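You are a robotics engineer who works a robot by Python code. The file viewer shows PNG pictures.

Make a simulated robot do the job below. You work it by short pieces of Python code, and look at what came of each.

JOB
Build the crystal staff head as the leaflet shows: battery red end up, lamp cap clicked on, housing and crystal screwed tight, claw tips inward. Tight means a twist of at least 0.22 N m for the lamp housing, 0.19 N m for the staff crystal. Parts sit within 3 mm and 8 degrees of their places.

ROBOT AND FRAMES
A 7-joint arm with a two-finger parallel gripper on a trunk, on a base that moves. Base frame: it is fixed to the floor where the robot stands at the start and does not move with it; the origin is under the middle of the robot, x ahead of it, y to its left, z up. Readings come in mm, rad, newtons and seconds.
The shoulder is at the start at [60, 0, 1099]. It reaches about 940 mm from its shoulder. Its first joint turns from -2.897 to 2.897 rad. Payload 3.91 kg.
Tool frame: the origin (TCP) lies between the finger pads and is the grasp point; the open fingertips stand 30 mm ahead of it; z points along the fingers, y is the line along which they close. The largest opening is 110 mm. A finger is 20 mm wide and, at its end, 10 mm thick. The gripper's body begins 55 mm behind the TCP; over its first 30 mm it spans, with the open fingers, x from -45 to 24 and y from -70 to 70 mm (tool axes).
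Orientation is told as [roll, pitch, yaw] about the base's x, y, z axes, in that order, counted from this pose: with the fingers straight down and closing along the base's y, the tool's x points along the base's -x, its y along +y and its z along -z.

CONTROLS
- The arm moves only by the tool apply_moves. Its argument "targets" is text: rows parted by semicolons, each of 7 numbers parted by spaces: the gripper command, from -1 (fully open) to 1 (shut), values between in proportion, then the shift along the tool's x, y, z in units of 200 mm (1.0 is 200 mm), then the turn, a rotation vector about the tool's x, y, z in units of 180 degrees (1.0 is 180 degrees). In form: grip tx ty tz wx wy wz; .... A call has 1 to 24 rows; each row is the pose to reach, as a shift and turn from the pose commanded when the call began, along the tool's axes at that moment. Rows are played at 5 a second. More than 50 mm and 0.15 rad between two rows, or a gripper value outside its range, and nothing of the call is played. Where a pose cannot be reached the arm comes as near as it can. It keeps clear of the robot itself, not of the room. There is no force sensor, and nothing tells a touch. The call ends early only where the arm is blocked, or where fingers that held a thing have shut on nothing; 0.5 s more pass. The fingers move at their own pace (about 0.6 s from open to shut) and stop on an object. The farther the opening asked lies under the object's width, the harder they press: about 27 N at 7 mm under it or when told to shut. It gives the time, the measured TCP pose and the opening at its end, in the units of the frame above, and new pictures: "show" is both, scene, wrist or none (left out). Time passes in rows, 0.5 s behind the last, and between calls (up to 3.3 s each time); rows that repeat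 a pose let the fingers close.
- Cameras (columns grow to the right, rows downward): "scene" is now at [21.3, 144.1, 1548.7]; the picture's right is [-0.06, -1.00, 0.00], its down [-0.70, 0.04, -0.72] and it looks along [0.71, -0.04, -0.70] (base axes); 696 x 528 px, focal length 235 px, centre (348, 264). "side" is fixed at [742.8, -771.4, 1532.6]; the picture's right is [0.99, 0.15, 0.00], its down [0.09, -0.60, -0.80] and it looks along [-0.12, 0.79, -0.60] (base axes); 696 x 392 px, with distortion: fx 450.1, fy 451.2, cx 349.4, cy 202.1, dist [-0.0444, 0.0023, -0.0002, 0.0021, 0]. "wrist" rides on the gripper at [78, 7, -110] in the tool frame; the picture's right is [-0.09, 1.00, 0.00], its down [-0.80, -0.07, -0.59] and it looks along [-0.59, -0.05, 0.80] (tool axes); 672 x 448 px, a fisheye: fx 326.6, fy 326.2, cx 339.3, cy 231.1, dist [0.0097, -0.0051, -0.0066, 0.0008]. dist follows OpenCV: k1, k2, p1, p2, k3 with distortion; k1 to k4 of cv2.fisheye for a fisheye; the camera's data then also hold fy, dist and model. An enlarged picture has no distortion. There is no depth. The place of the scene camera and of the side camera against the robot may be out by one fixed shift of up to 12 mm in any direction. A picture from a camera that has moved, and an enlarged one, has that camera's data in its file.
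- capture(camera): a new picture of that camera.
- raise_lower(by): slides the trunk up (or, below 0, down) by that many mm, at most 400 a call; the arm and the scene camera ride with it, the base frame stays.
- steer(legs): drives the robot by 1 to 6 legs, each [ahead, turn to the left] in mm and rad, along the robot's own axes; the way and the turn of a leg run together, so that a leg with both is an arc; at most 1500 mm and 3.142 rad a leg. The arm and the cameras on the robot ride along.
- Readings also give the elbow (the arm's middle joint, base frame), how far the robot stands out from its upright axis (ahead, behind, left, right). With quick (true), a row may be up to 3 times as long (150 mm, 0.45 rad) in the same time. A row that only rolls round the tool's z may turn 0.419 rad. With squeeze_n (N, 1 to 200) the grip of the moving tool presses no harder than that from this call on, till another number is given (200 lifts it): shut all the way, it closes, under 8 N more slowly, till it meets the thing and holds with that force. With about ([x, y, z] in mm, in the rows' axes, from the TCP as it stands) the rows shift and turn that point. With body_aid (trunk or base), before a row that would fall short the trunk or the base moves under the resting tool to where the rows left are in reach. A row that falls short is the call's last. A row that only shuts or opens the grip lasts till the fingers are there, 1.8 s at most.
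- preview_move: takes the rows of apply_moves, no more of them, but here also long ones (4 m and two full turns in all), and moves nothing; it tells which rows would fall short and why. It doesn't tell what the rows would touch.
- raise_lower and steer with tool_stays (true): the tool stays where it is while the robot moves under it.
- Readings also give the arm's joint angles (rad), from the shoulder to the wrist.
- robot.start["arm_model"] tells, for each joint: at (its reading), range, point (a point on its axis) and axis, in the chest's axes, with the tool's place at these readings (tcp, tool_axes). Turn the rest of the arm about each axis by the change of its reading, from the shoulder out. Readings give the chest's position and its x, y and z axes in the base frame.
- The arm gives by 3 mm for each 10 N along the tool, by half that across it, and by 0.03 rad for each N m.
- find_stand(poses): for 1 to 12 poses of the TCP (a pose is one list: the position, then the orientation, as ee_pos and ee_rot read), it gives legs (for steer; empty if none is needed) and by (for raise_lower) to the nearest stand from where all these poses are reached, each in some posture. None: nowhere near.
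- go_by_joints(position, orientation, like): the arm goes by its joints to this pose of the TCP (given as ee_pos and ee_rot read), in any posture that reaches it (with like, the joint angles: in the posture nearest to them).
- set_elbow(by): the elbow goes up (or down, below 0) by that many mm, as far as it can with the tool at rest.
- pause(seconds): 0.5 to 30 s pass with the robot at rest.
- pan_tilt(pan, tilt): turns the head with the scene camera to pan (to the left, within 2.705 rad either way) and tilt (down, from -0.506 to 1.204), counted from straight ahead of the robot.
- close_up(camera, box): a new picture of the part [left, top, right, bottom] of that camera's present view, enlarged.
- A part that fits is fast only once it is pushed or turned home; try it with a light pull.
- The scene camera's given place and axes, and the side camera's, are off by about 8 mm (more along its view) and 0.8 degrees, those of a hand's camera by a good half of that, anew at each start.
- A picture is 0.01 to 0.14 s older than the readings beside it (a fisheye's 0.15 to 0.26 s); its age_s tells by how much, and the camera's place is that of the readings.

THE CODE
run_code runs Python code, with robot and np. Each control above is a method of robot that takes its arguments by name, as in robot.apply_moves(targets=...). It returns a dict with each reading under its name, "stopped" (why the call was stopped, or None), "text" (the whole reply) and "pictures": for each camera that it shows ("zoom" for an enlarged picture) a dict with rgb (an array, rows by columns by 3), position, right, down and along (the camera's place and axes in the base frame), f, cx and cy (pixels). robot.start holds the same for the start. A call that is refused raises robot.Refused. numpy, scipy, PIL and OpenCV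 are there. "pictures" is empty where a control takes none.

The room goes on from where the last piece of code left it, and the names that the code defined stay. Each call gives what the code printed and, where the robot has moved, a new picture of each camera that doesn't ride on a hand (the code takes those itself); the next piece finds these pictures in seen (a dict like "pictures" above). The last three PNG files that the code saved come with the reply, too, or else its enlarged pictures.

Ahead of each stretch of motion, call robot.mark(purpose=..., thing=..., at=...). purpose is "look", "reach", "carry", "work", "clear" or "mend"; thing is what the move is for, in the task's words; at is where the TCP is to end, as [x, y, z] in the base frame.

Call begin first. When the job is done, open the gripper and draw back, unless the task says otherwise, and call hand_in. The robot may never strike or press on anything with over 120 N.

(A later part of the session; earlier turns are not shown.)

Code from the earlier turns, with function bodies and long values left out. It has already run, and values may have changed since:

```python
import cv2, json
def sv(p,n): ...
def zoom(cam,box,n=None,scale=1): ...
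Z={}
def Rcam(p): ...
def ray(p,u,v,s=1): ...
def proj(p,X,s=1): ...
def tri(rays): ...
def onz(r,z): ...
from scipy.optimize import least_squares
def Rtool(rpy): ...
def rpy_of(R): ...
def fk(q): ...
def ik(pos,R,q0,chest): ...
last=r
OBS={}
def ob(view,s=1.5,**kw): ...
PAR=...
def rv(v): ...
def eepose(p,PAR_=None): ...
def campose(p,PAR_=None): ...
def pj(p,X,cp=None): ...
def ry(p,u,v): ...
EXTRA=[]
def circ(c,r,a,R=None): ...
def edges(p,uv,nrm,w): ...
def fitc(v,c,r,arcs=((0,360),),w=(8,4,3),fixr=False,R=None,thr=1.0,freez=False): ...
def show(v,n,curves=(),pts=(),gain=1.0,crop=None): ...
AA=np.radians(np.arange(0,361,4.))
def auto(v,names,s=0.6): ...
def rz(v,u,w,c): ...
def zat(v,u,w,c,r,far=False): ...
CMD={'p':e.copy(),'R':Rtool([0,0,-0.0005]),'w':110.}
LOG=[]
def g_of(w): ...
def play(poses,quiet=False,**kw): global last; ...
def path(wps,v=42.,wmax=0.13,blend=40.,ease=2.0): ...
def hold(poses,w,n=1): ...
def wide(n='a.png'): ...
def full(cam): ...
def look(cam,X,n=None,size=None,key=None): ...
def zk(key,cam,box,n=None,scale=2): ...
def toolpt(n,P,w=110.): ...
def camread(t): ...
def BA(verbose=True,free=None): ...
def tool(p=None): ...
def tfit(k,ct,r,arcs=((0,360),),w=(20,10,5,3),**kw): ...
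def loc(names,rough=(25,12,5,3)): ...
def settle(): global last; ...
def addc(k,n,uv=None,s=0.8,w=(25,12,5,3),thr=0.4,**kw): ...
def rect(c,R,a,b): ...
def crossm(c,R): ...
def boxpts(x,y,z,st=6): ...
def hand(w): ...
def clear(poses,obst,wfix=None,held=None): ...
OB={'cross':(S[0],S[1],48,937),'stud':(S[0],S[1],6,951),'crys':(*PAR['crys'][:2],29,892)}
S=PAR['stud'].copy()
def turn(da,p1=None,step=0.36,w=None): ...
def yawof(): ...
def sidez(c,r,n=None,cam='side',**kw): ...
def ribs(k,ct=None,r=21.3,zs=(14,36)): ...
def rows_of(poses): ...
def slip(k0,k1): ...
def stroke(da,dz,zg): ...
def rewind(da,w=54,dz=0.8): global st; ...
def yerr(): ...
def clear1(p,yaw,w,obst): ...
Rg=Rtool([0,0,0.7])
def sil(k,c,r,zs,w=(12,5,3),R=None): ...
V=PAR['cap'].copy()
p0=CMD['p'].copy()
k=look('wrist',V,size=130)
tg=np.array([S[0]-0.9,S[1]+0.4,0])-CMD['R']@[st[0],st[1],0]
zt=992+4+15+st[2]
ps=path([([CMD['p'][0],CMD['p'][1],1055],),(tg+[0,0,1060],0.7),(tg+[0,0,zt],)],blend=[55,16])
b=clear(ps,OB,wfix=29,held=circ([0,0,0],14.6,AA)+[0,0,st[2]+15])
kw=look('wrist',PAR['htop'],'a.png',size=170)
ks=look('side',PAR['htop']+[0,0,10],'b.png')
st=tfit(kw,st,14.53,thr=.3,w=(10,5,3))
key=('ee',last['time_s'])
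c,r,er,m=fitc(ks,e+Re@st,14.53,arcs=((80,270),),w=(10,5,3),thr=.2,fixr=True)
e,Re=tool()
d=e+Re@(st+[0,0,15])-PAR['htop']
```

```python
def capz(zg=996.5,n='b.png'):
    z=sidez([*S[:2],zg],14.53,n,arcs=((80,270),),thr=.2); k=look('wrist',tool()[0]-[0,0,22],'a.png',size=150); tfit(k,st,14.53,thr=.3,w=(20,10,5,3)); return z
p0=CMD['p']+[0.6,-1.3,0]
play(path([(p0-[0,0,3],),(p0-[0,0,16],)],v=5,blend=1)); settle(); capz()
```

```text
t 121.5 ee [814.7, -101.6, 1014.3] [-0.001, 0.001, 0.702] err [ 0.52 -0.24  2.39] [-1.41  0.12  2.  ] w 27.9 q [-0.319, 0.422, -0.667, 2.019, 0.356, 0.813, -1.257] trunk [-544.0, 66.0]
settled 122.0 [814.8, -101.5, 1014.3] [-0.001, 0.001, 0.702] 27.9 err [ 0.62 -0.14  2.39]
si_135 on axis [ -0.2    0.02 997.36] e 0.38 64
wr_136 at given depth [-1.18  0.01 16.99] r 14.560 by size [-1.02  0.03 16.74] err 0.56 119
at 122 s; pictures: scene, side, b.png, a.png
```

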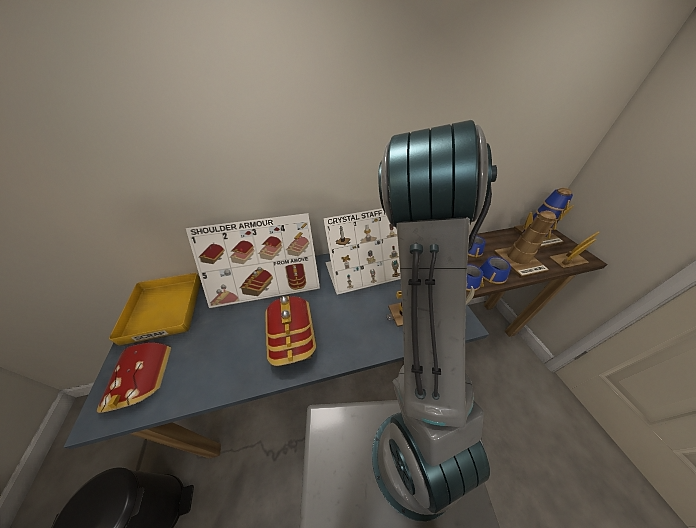

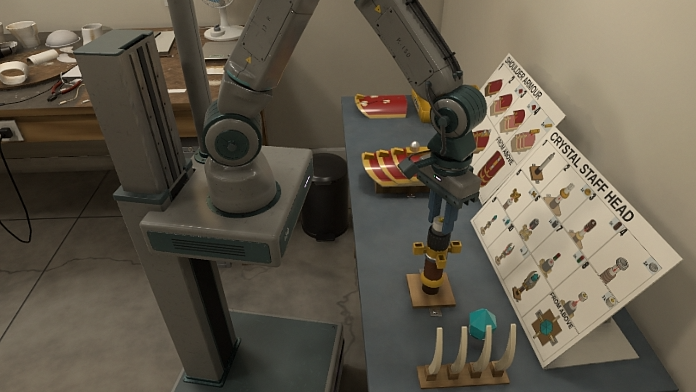

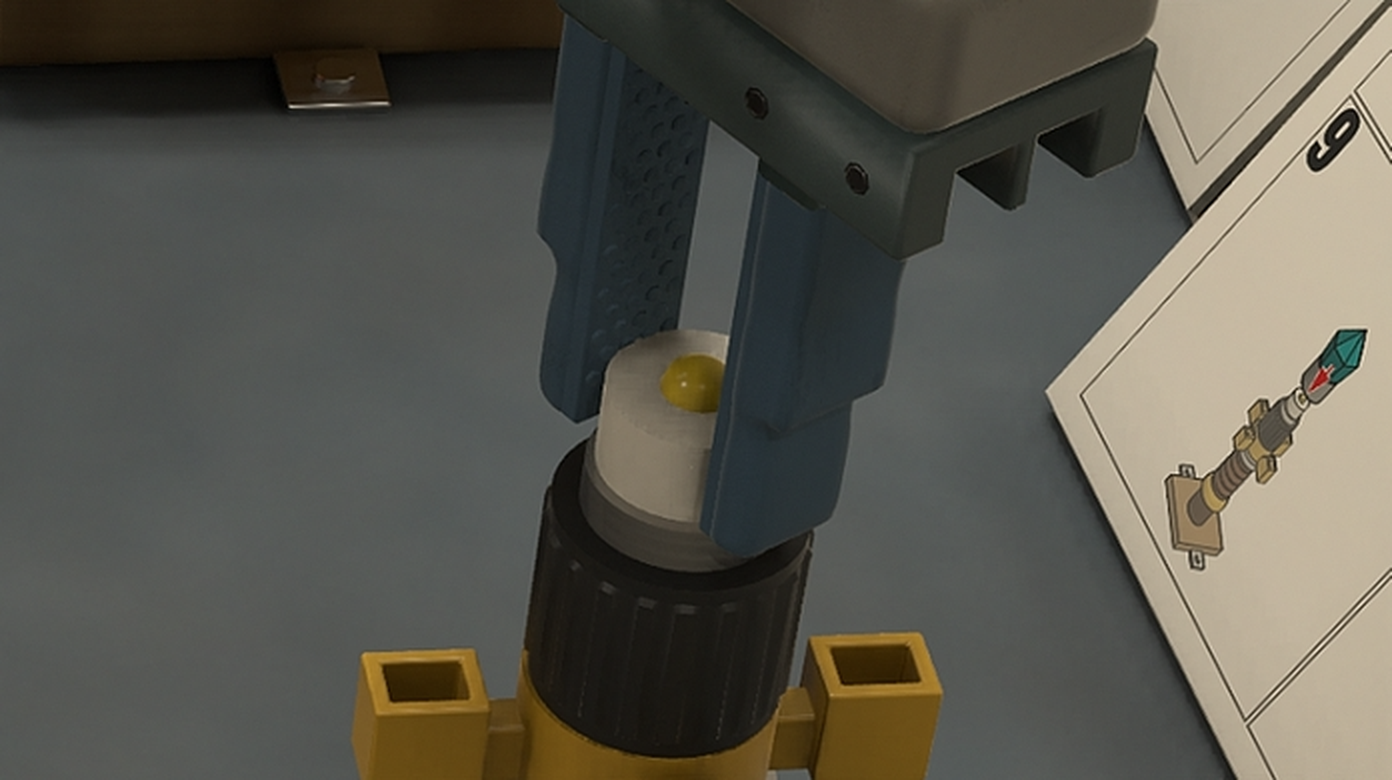

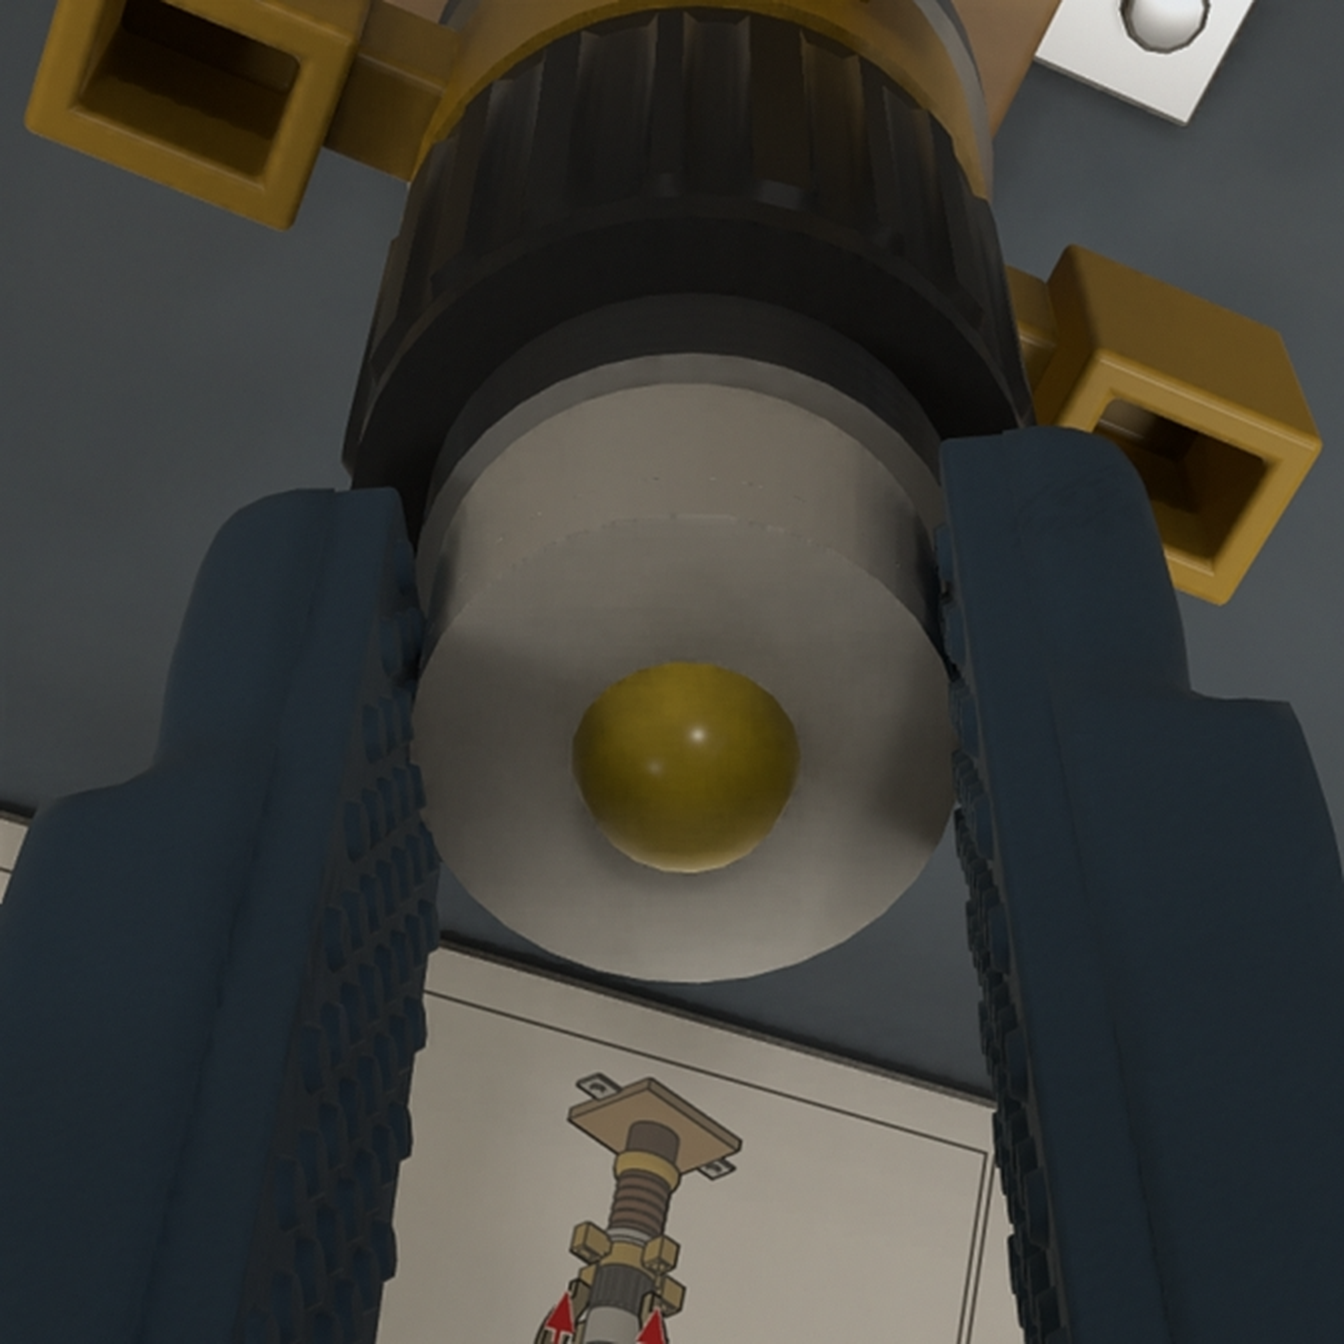

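```python
p1=CMD['p'].copy()
robot.mark(purpose="work",thing="lamp cap",at=[S[0],S[1],1013])
play(path([(p1-[0,0,7],)],v=2.5)); z1=capz(n=None)
```

```text
t 123.2 ee [814.9, -100.9, 1013.1] [-0.003, -0.004, 0.701] err [0.72 0.46 8.19] [ 0.28 -4.99  0.99] w 27.9 q [-0.311, 0.426, -0.66, 2.018, 0.363, 0.81, -1.262] trunk [-544.0, 66.0]
si_137 on axis [ -0.05   0.01 996.62] e 0.41 64
wr_138 at given depth [-1.21 -0.   16.99] r 14.520 by size [-1.26 -0.01 17.07] err 0.43 120
at 123 s; pictures: scene, side, a.png
```

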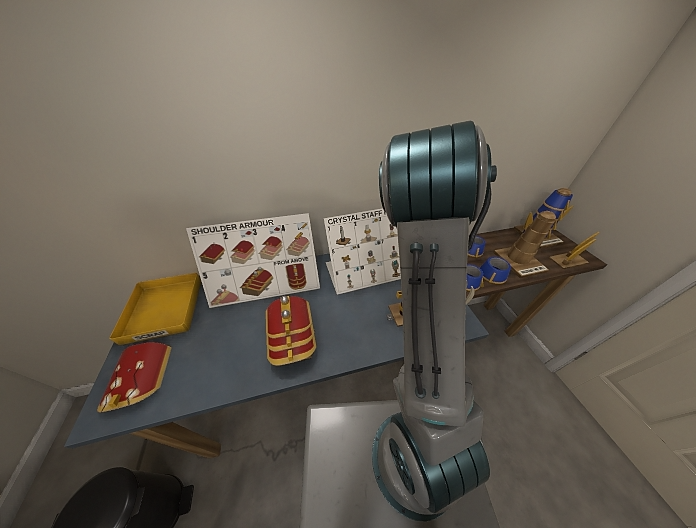

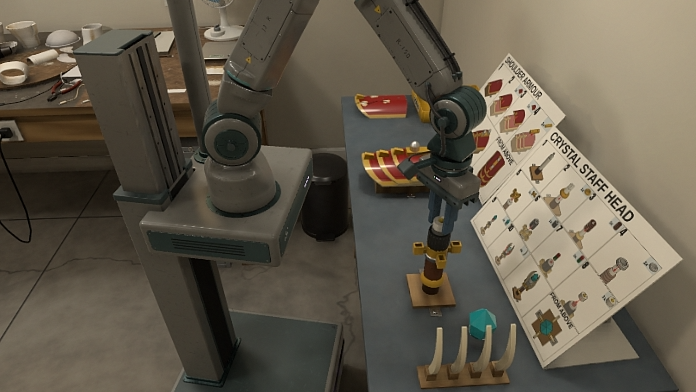

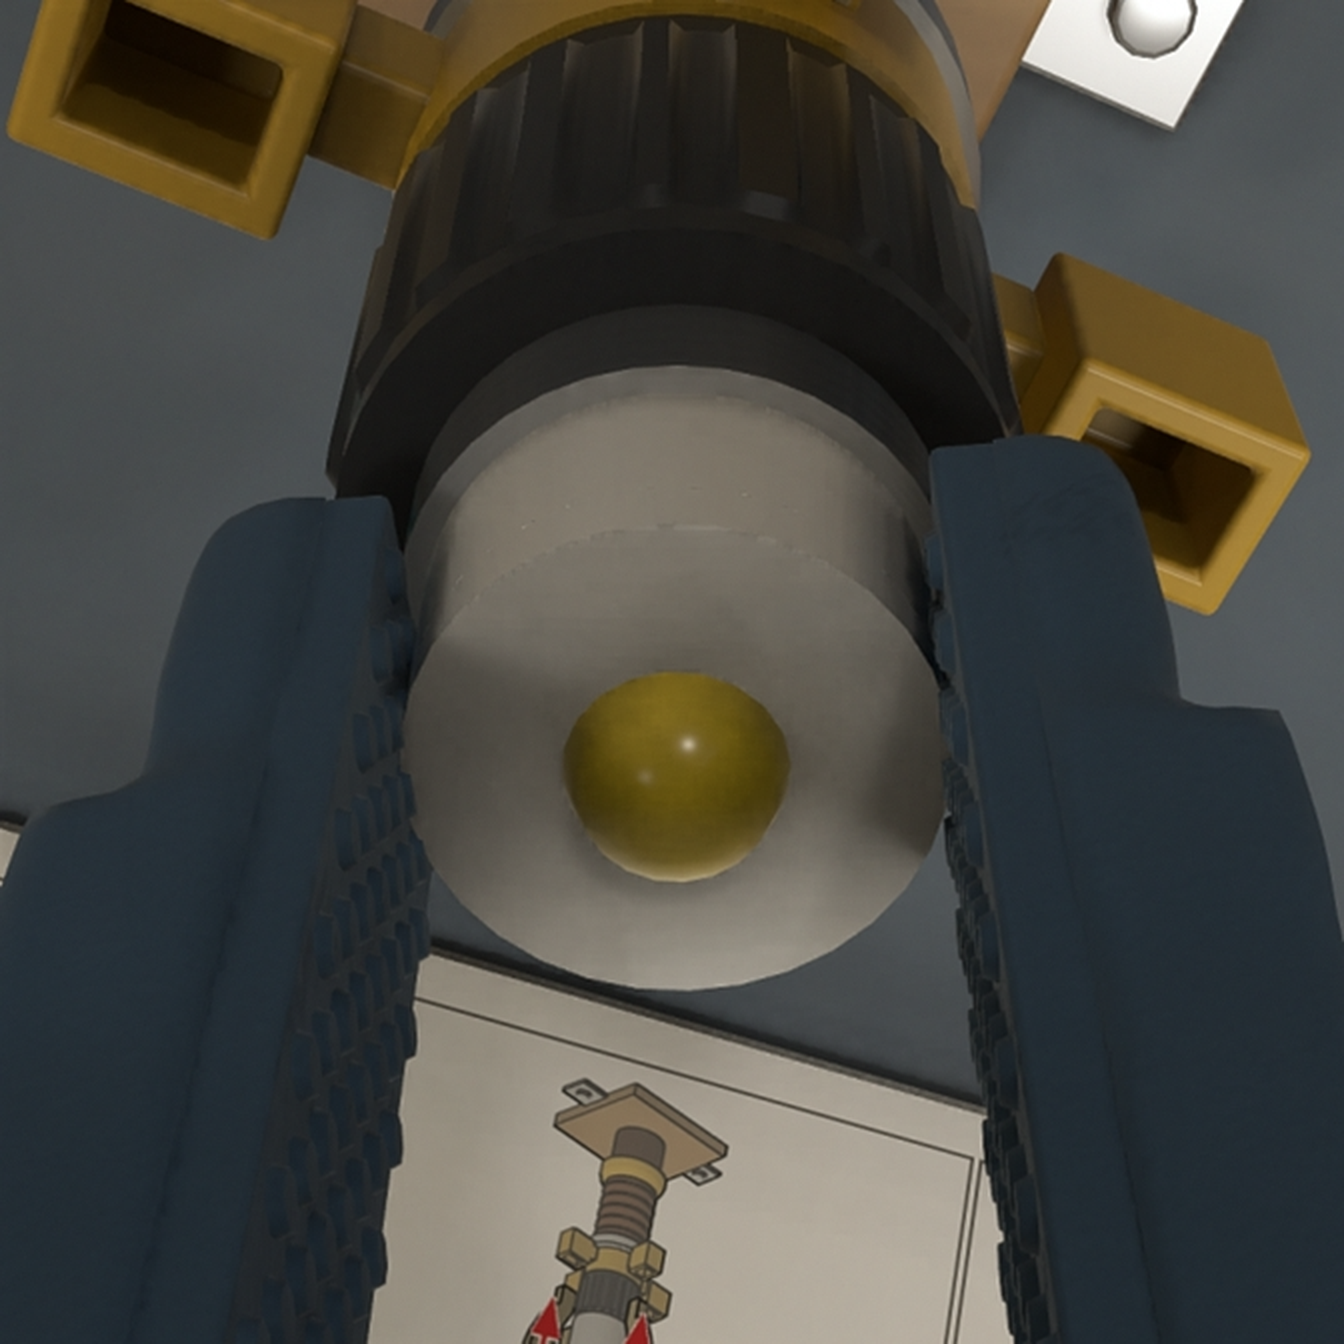

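```python
play(path([(p1+[0,0,2.0],)],v=5)); z2=capz(n=None)
V6=[(744,379),(467,636),(618,1038),(960,1202),(1215,1034),(1155,627)]
ob('wr_121',2,crys=(676,954))
BA([('ee',104.7),'crys'],free=[('ee',104.7),'crys'])
K=PAR['crys']
def hexp(x,c=None,R=np.eye(3)):
    a=x[0]-np.radians(60)*np.arange(6); return np.c_[x[3]+x[1]*np.cos(a),x[4]+x[1]*np.sin(a),0*a+x[2]]
print([onz(ry('wr_121',*uv),862)-K for uv in V6])
print(tri([ry('wr_121',744,379),ry('sd3',602,410),ry('w1c',765,824)]))
print(rz('w1c',703,700,K),rz('w1c',915,690,K),zat('w1c',830,720,K,22),zat('w1c',812,624,K,22))
```

```text
t 124.2 ee [815.0, -100.8, 1013.1] [-0.001, -0.002, 0.701] err [ 0.82  0.56 -0.81] [ 0.52 -2.17  1.  ] w 27.9 q [-0.314, 0.422, -0.66, 2.019, 0.356, 0.812, -1.257] trunk [-544.0, 66.0]
si_139 on axis [ -0.03   0.   996.65] e 0.32 64
wr_140 at given depth [-1.31  0.01 16.99] r 14.523 by size [-1.35  0.   17.05] err 0.44 120
cost 98.1 735 9
('ee', 104.7) [-0.91 -0.38  0.53  0.17  0.75  0.9 ] +- [0.17 0.1  0.35 1.07 1.06 1.06]
crys [ 905.97 -210.7   892.02] +- [0.18 0.16 0.26]
[array([-23.42, -13.37, -30.02]), array([ -0.17, -27.04, -30.02]), array([ 23.08, -13.9 , -30.02]), array([ 23.46,  13.04, -30.02]), array([  0.28,  26.73, -30.02]), array([-23.26,  13.57, -30.02])]
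(array([ 882.81, -224.33,  861.64]), [0.21, 0.14, 0.24])
[ 20.96 793.17] [ 21.61 801.36] 832.02 801.16
at 124 s; pictures: scene, side, a.png
```

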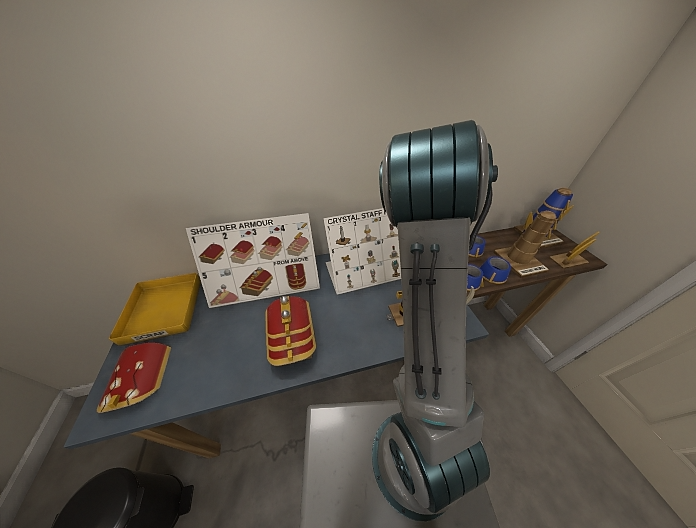

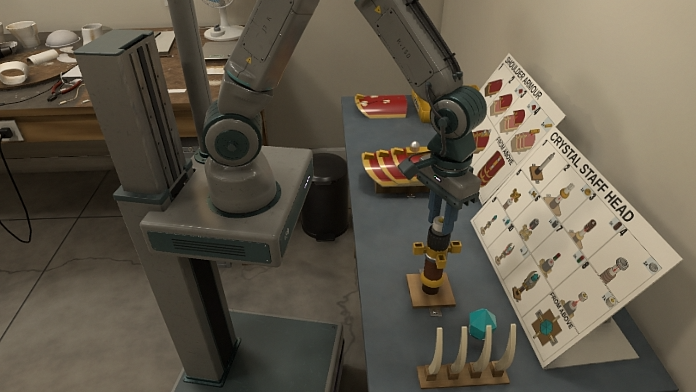

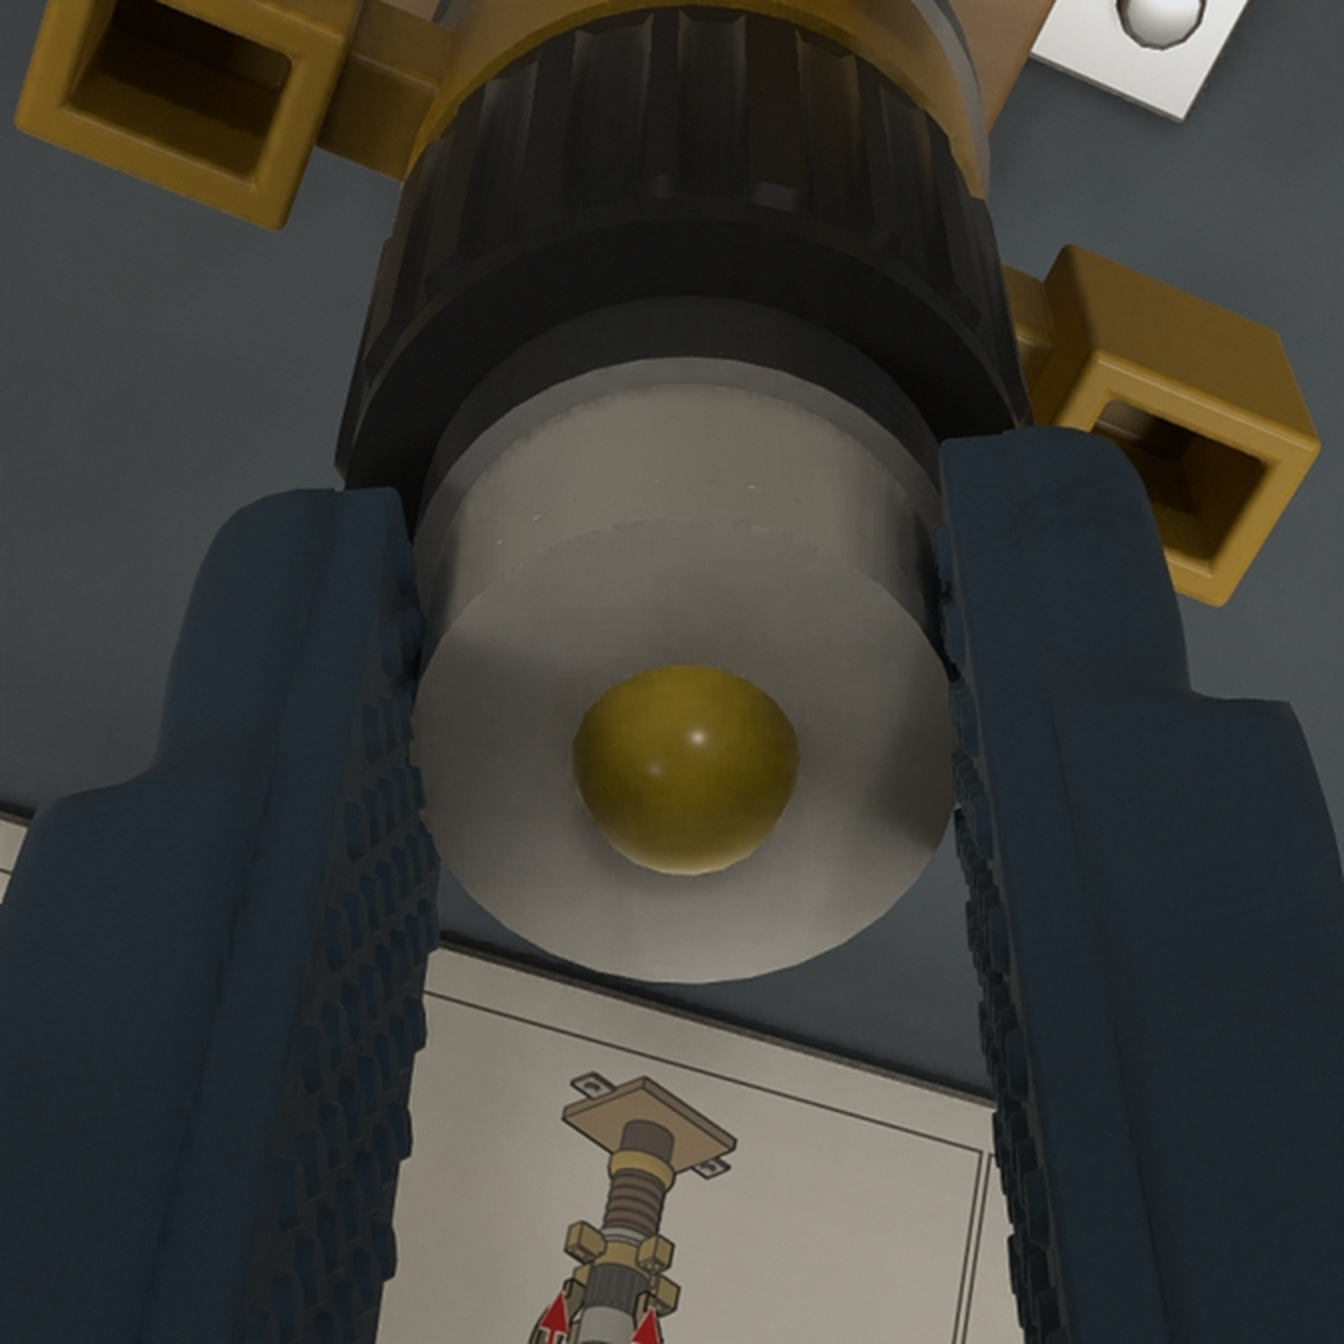

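```python
p0=CMD['p'].copy(); OB['bat']=(S[0],S[1],15,1003); OB.pop('crys',None); K=PAR['crys'].copy(); ky=np.radians(89.7)
robot.mark(purpose="clear",thing="lamp cap",at=list(p0))
play(hold([],46)); k=look('side',[*S[:2],996.5]); 
def shift(k0,k1,box):
    a,b=[Z[k]['rgb'].astype(np.float32).mean(2)[box[1]//2:box[3]//2,box[0]//2:box[2]//2] for k in (k0,k1)]
    return np.array(cv2.phaseCorrelate(a,b,cv2.createHanningWindow(a.shape[::-1],cv2.CV_32F))[0])*2
print('hand moved on release (px, 5 per mm):',shift('si_139',k,(720,40,1120,240)))
O2=dict(OB,crys=(K[0],K[1],24,892))
ps=path([([p0[0],p0[1],1058],0.85,56),([K[0],K[1],1040],1.45,66),([K[0],K[1],985],ky,66),([K[0],K[1],915],)],blend=[18,45,1]); b=clear(ps,O2); clear1([K[0],K[1],877.7],ky,62,OB)
assert min(b.values())>2.5
robot.mark(purpose="reach",thing="staff crystal",at=[K[0],K[1],878])
play(ps); settle(); print(look('wrist',K-[0,0,30],'a.png',size=190)); sidez([*S[:2],996.5],14.53,'b.png'); wide('c.png');
```

```text
t 124.8 ee [814.8, -102.7, 1011.7] [-0.003, -0.002, 0.701] err [ 0.62 -1.34 -2.21] [-1.   -3.46  1.  ] w 46.0 q [-0.312, 0.422, -0.66, 2.021, 0.356, 0.81, -1.258] trunk [-544.0, 66.0]
hand moved on release (px, 5 per mm): [-0.41  3.93]
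11 rows; clearances {'cross': 51.6, 'stud': 7.0, 'claw1': 70.5, 'claw2': 59.0, 'claw3': 52.0, 'claw4': 45.2, 'bat': 9.3, 'crys': 9.0, 'leaflet': 84.9}
yaw 1.5655603390389137 1 rows; clearances {'cross': 44.9, 'stud': 58.1, 'claw1': 44.3, 'claw2': 21.7, 'claw3': 21.7, 'claw4': 21.7, 'bat': 65.1, 'leaflet': 68.4}
t 127.5 ee [908.1, -208.9, 916.0] [0.002, 0.001, 1.566] err [2.13 1.8  1.  ] [-0.99  2.    0.44] w 67.0 q [0.112, 0.801, -0.393, 1.616, 0.387, 0.805, -2.238] trunk [-544.0, 66.0]
settled 128.0 [908.0, -208.9, 916.3] [0.002, 0.001, 1.566] 67.0 err [2.03 1.8  1.3 ]
wr_142
si_143 on axis [ -0.07   0.01 996.67] e 0.14 120
at 128 s; pictures: scene, side, a.png, b.png, c.png
```

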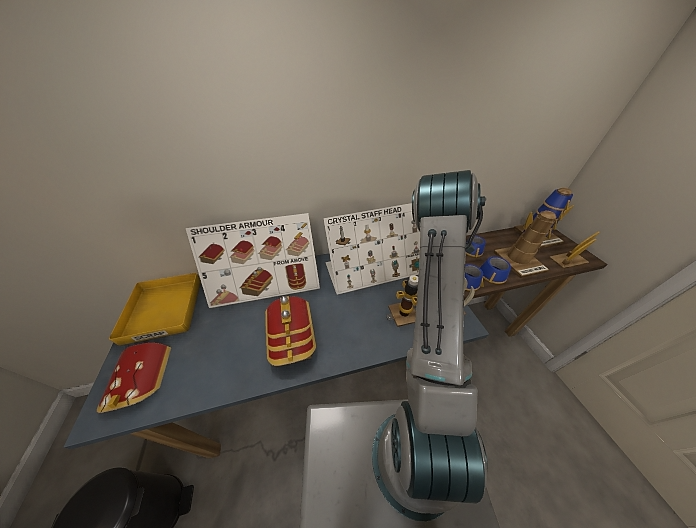

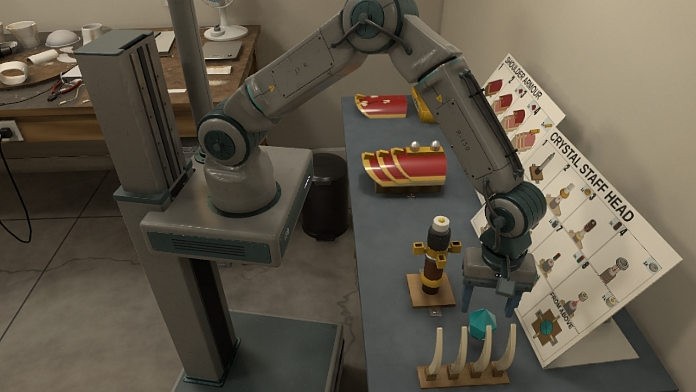

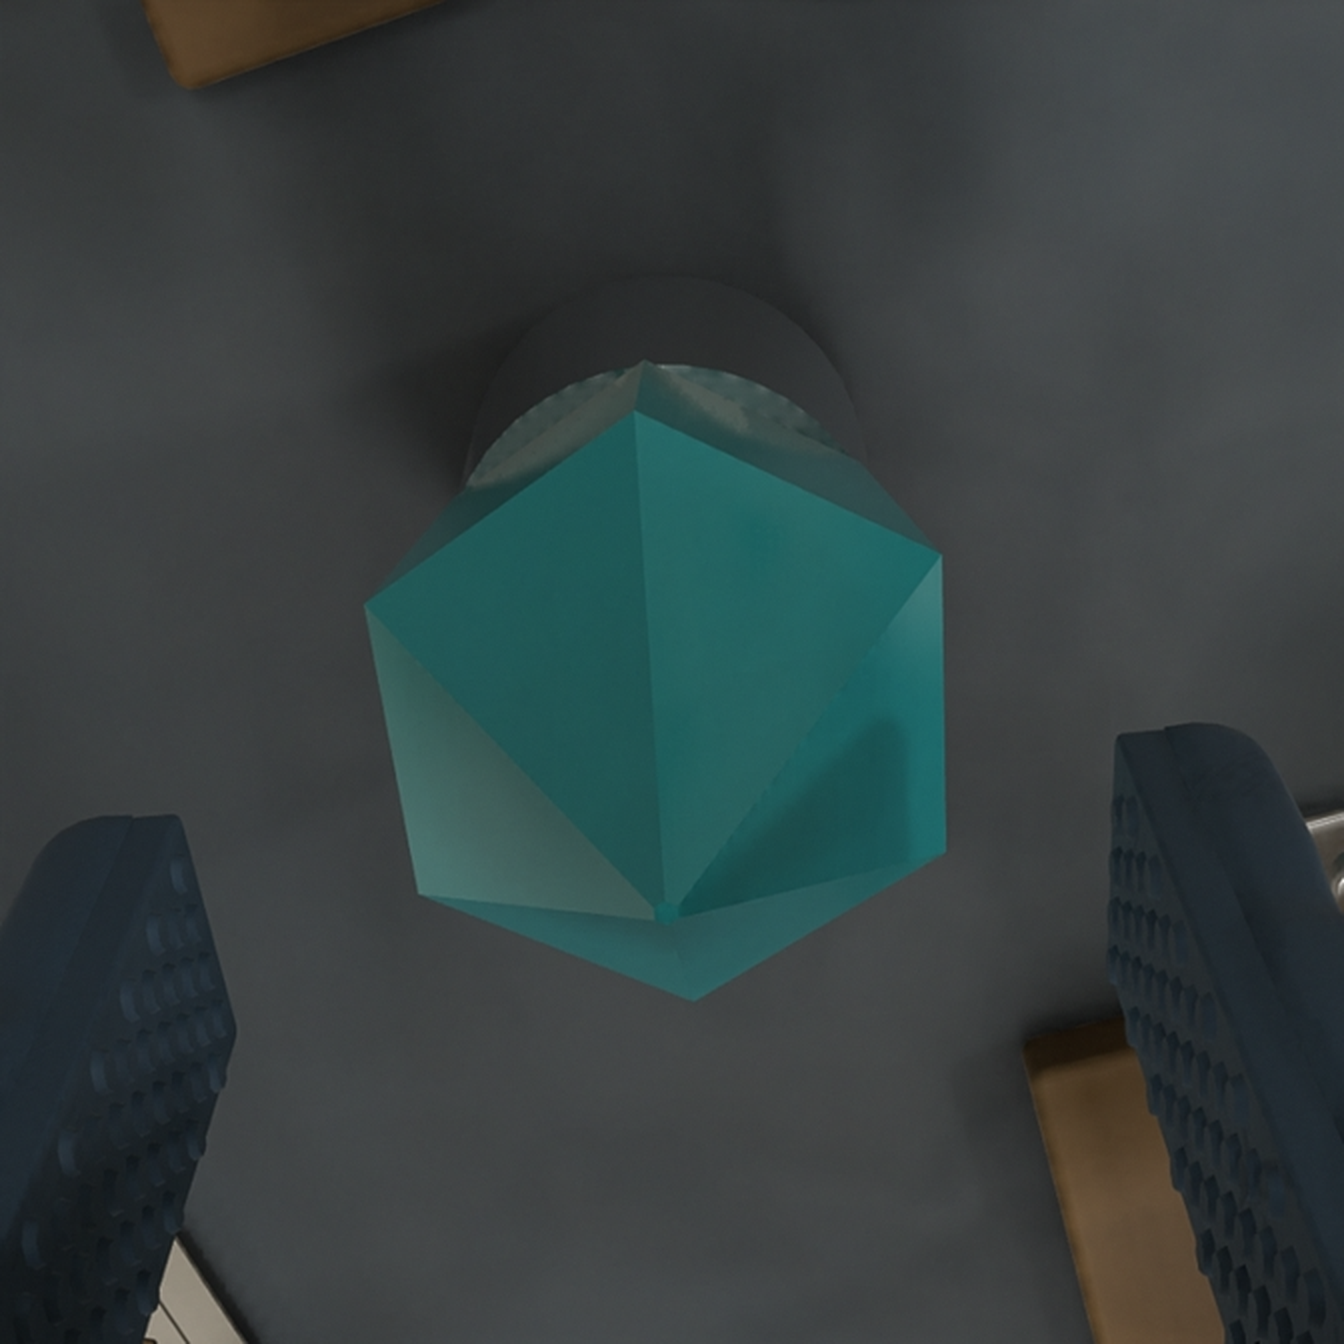

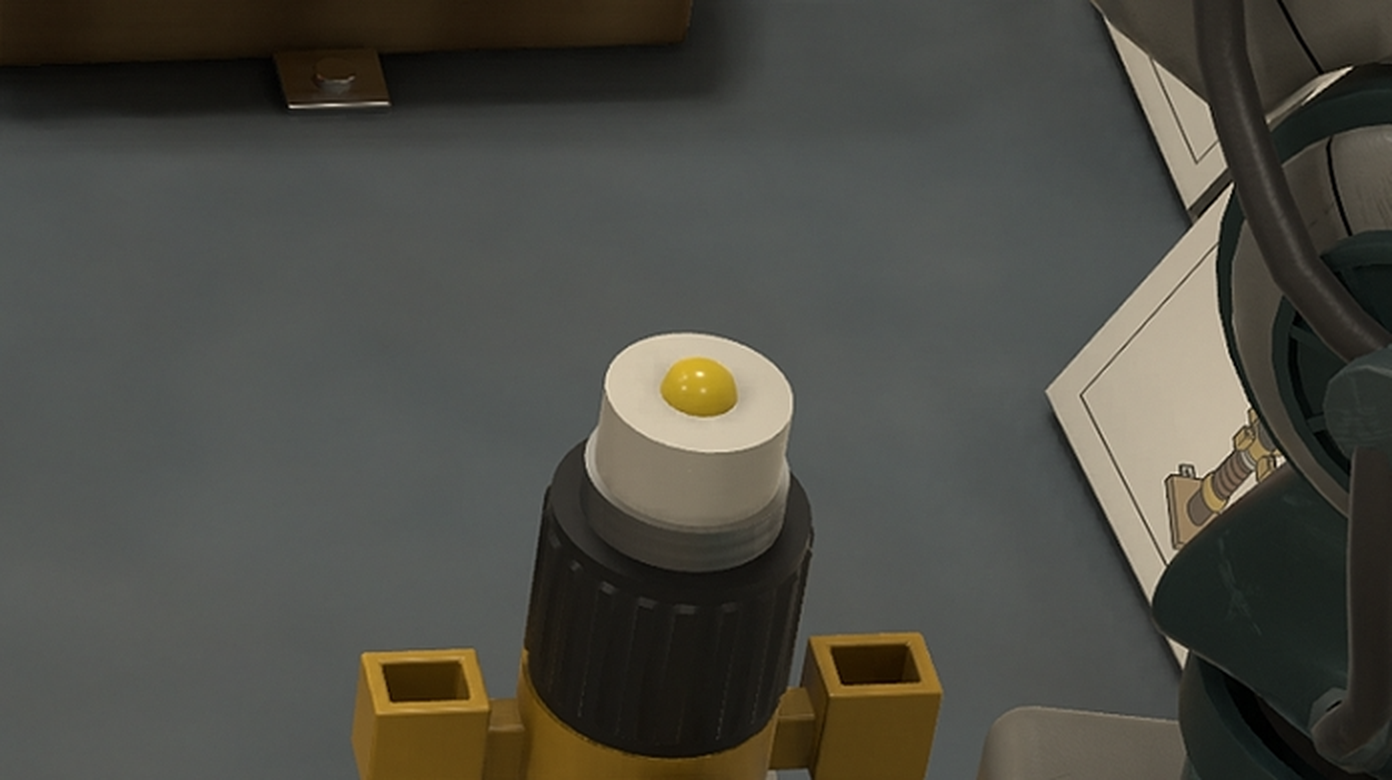

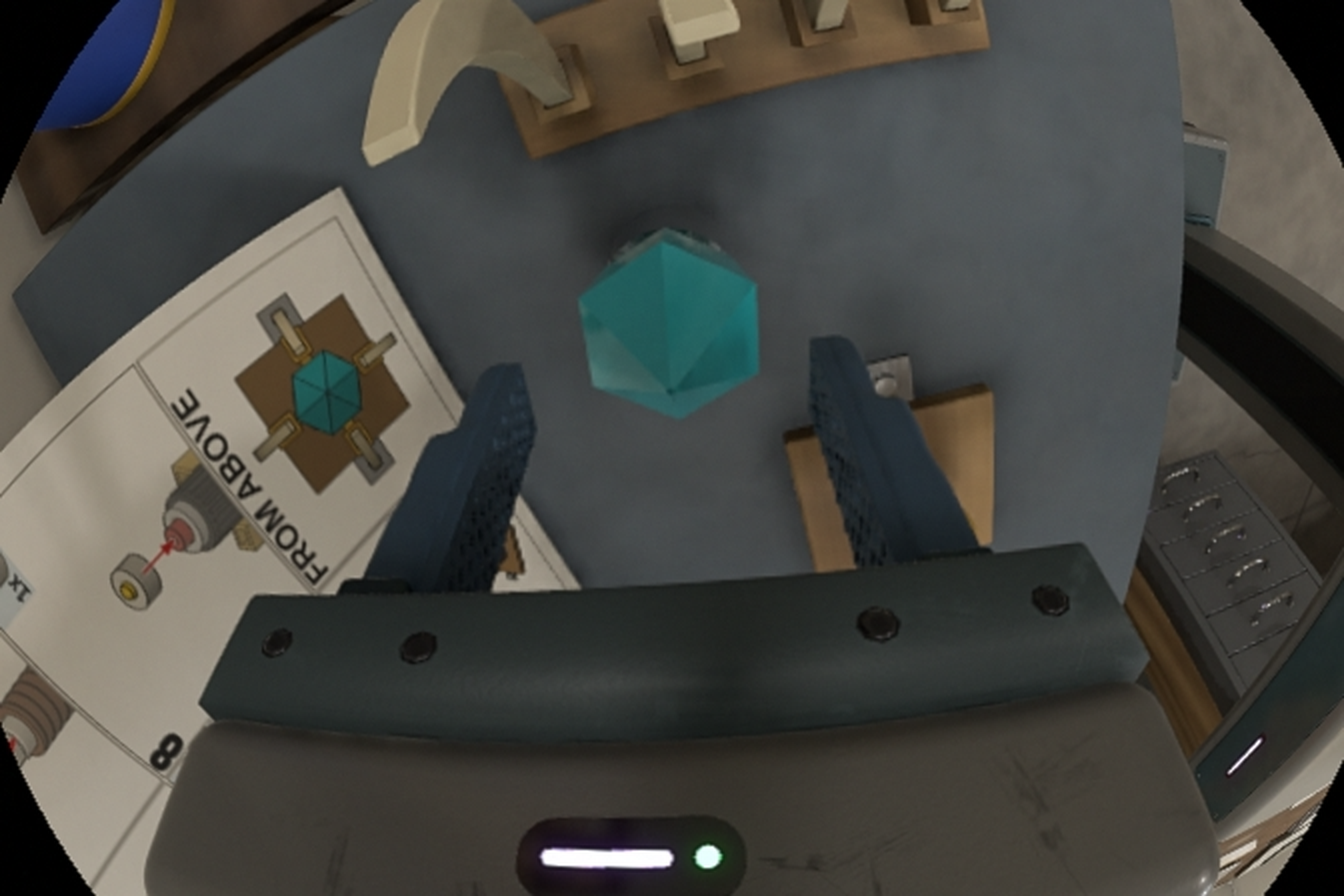

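```python
for k,zz in [('wr_136',33.0),('wr_138',32.2),('wr_140',32.2)]:
    p=Z[k]; e,Re=eepose(p)
    a=fitc(k,e+Re@[-1.2,0,zz],16.02,arcs=((-70,70),),w=(12,6,3),R=Re,thr=.2,fixr=True)
    b=fitc(k,e+Re@[-1.2,0,17],14.53,w=(12,6,3),R=Re,thr=.2,fixr=True)
    print(k,'cap minus neck (tool axes)',Re.T@(b[0]-a[0]),a[2],b[2])
for t,c,R,r in LOG[-6:]:
    q=np.array(r['joint angles']); print(t,c,fk(q)[0]+[330,0,1100]-c)
print(shift('si_135','si_137',(720,40,1120,240)),shift('si_137','si_139',(720,40,1120,240)))
ks=look('scene',[*S[:2],960],'a.png')
```

```text
wr_136 cap minus neck (tool axes) [  0.21  -0.22 -16.  ] 0.1943560338641613 0.7502858547910525
wr_138 cap minus neck (tool axes) [ -0.02   0.01 -15.2 ] 0.18913804092025416 0.4638268387557695
wr_140 cap minus neck (tool axes) [ -0.11   0.01 -15.2 ] 0.22839853441079372 0.4947372177971057
119.8 [ 813.58 -100.06 1027.91] [1.88 1.92 2.19]
121.5 [ 814.18 -101.36 1011.91] [1.66 0.87 3.59]
123.2 [ 814.18 -101.36 1004.91] [2.59 0.81 8.71]
124.2 [ 814.18 -101.36 1013.91] [1.9  1.59 0.94]
124.8 [ 814.18 -101.36 1013.91] [1.21 0.64 0.41]
127.5 [ 905.97 -210.7   915.  ] [2.07 2.01 1.69]
[-1.78  5.89] [1.53 0.04]
at 128 s; pictures: a.png
```

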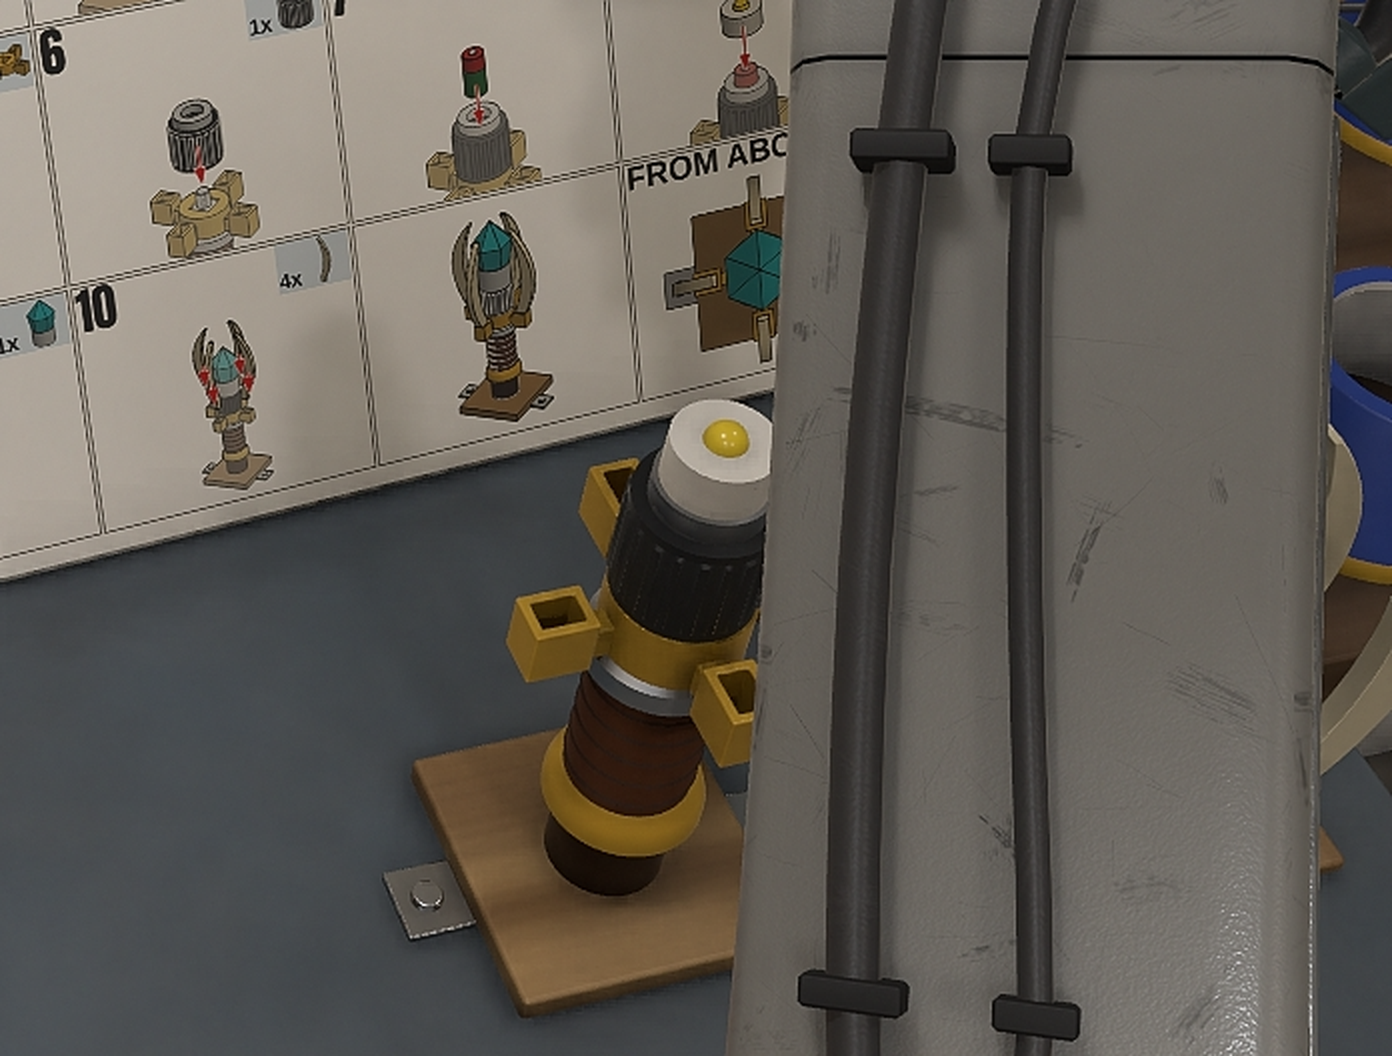

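```python
HEX=np.vstack([np.c_[26.9*np.cos(np.radians(60)*np.arange(6)),26.9*np.sin(np.radians(60)*np.arange(6)),np.zeros(6)],[0,0,-30.3]])
def pnp(k,M,UV,x0):
    e,Re=eepose(Z[k]); s=least_squares(lambda x:(pj(k,e+(M@rv(x[3:]/1000).T+x[:3])@Re.T)-UV).ravel(),x0); print('pose in tool',s.x,'rms',s.fun.std()); return s.x
x=pnp('wr_142',HEX,np.array([(634,410),(942,553),(946,852),(694,1001),(418,893),(364,604),(667,912)]),np.array([0,0,54,0,0,0.]))
e,Re=tool(); d=Re@x[:3]; print(d,K-e)
play(hold(path([(CMD['p']+[d[0],d[1],-(x[2]-16)-0.5],CMD['R']@rv([0,0,x[5]/1000]),58)],v=20),0))
def efit(k,segs,x0,prior,w=(20,10,5,3),base=None,thr=.3,st_=1.0):
    "edge fit of a rigid model (list of segments) posed in the tool frame (or in base)"
    p=Z[k]; e,Re=base or eepose(p); cp=campose(p); P=[];T=[]
    for a,b in segs:
        a,b=np.array(a,float),np.array(b,float); n=max(1,int(np.linalg.norm(b-a)/st_))
        for t in (np.linspace(.12,.88,n) if n>1 else [.5]): P.append(a+(b-a)*t);T.append((b-a)/np.linalg.norm(b-a))
    P,T=np.array(P),np.array(T); x=np.array(x0,float); F=lambda x,P: pj(p,e+(P@rv(x[3:]/1000).T+x[:3])@Re.T,cp)
    for ww in w:
        uv=F(x,P); t=F(x,P+.01*T)-uv; t/=np.linalg.norm(t,axis=1)[:,None]; n=np.c_[t[:,1],-t[:,0]]; E,g=edges(p,uv,n,ww); m=g>thr
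        s=least_squares(lambda y:np.r_[((F(y,P[m])-E[m])*n[m]).sum(1),(y-x0)/prior],x,loss='soft_l1',f_scale=.7); x=s.x
    print(k,'efit',x,'e %.2f'%np.median(np.abs(s.fun)),m.sum(),'/',len(m)); return x
HSEG=[(HEX[i],HEX[(i+1)%6]) for i in (0,2,3,5)]+[(HEX[i],HEX[6]+HEX[i]/26.9) for i in range(6)]
k=look('wrist',tool()[0]-[0,0,20],size=190); xc=efit(k,HSEG,[0,0,16,0,0,0],np.array([5,5,5,50,50,50]),w=(30,15,6,3))
assert 43<last['gripper_width']<49
Rg=Rtool([0,0,2.2]); tg=np.array([S[0]-1,S[1]+0.3,0])-Rg@[xc[0],xc[1],0]
zt=1001+62+xc[2]
ps=path([([CMD['p'][0],CMD['p'][1],960],),([CMD['p'][0],CMD['p'][1],1115],1.85),(tg+[0,0,1115],2.17),(tg+[0,0,zt],2.2)],blend=[1,60,18])
O2=dict(OB,bat=(S[0],S[1],15,997))
b=clear(ps,O2,wfix=47,held=np.vstack([circ([0,0,0],r,AA)+[0,0,xc[2]+z] for r,z in ((21.4,62),(16,62),(27,0))])); assert min(b.values())>3
robot.mark(purpose="carry",thing="staff crystal",at=[tg[0],tg[1],1055])
play(ps); settle(); kw=look('wrist',[*S[:2],1005],'a.png',size=220); ks=look('side',[*S[:2],1020],'b.png'); kn=look('scene',[*S[:2],990],'c.png'); print(kw,ks,kn)
xc=efit(kw,HSEG,xc,np.array([5,5,5,50,50,50]),w=(15,6,3))
```

```text
pose in tool [ 1.61  0.91 53.54  4.8  -8.69  5.8 ] rms 0.5473995596035942
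[ -1.03  -1.66 -53.54] [ -2.03  -1.8  -24.28]
t 130.3 ee [906.0, -213.9, 877.1] [0.003, 0.0, 1.557] err [ 1.06 -1.54  0.14] [ 0.04  3.   -2.76] w 52.8 q [0.141, 0.866, -0.36, 1.618, 0.405, 0.737, -2.248] trunk [-544.0, 66.0]
wr_145 efit [-1.94 -0.19 14.89 13.47 -0.4   7.64] e 0.89 330 / 338
Traceback (most recent call last):
  File "code65", line 21, in <module>
    assert 43<last['gripper_width']<49
           ^^^^^^^^^^^^^^^^^^^^^^^^^^^
AssertionError
at 130 s; pictures: scene, side, 328_zoom.png
```

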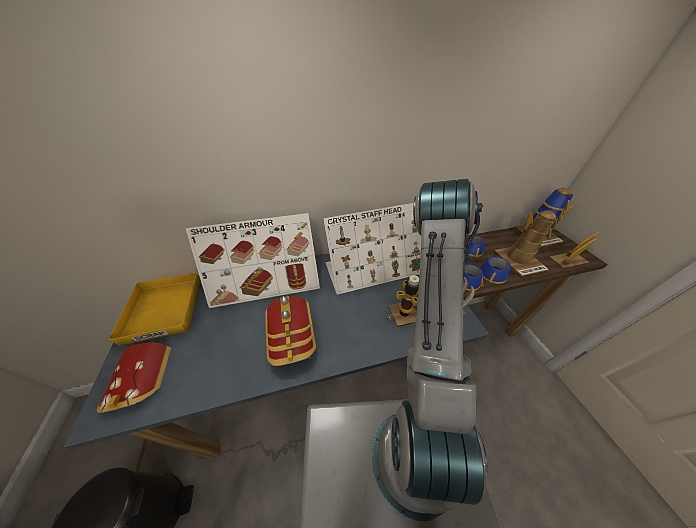

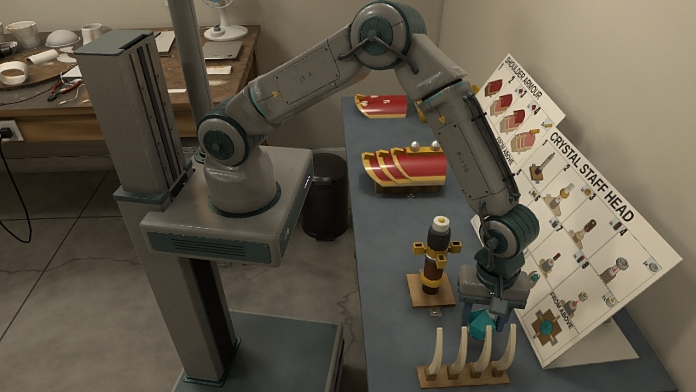

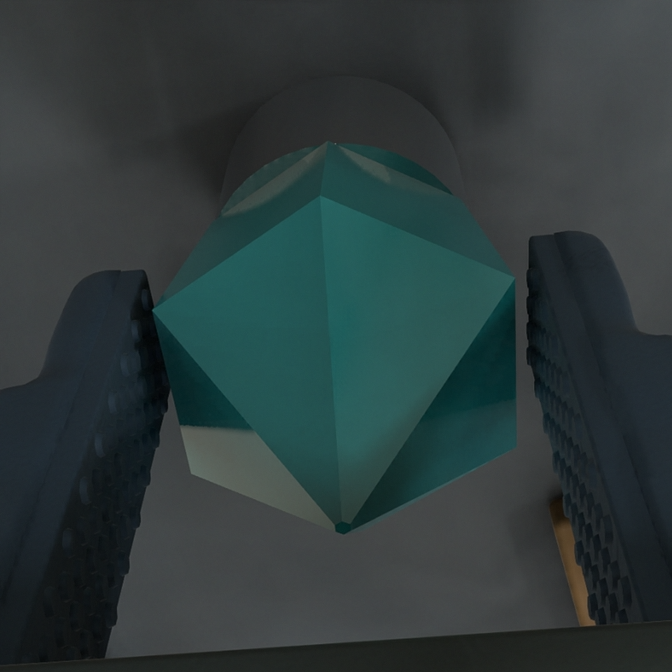

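```python
Rg=Rtool([0,0,2.2]); tg=np.array([S[0]-1,S[1]+0.3,0])-Rg@[xc[0],xc[1],0]
zt=1003+62+xc[2]
ps=path([([CMD['p'][0],CMD['p'][1],960],),([CMD['p'][0],CMD['p'][1],1115],1.85),(tg+[0,0,1115],2.17),(tg+[0,0,zt],2.2)],blend=[1,60,18],v=36)
O2=dict(OB,bat=(S[0],S[1],15,997))
b=clear(ps,O2,wfix=53,held=np.vstack([circ([0,0,0],r,AA)+[xc[0],0,xc[2]+z] for r,z in ((21.4,62),(16,62),(27,0))])); assert min(b.values())>3
robot.mark(purpose="carry",thing="staff crystal",at=[tg[0],tg[1],1055])
play(ps[:1]); k=look('wrist',tool()[0]-[0,0,20],size=190); x2=efit(k,HSEG,xc,np.array([5,5,5,50,50,50]),w=(30,15,6,3))
if np.abs(x2[:3]-xc[:3]).max()<1 and last['gripper_width']>45:
    play(ps[1:]); settle(); kw=look('wrist',[*S[:2],1005],'a.png',size=220); ks=look('side',[*S[:2],1020],'b.png'); kn=look('scene',[*S[:2],990],'c.png'); print(kw,ks,kn)
    xc=efit(kw,HSEG,xc,np.array([5,5,5,50,50,50]),w=(15,6,3))
```

```text
13 rows; clearances {'cross': 45.8, 'stud': 21.0, 'claw1': 44.8, 'claw2': 25.5, 'claw3': 25.5, 'claw4': 25.5, 'bat': 6.0, 'leaflet': 75.2}
t 131.0 ee [905.4, -213.3, 890.2] [0.002, 0.0, 1.557] err [ 0.46 -0.94 -0.44] [ 0.02  2.   -2.76] w 52.8 q [0.136, 0.843, -0.367, 1.618, 0.394, 0.759, -2.239] trunk [-544.0, 66.0]
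wr_146 efit [-1.95 -0.23 14.86 14.62 -2.04  9.15] e 0.90 329 / 338
t 133.7 ee [814.9, -101.0, 1080.3] [0.003, 0.0, 2.195] err [-0.41  0.21  0.41] [-1.76  2.43 -5.  ] w 52.8 q [-0.035, 0.262, -0.307, 1.939, 0.093, 0.958, -2.513] trunk [-544.0, 66.0]
settled 134.2 [815.0, -101.2, 1080.7] [0.003, 0.0, 2.195] 52.8 err [-0.31  0.01  0.81]
wr_147 si_148 sc_149
wr_147 efit [-1.97 -0.36 14.93 17.83 -3.19 16.72] e 0.93 331 / 338
at 134 s; pictures: scene, side, a.png, b.png, c.png
```

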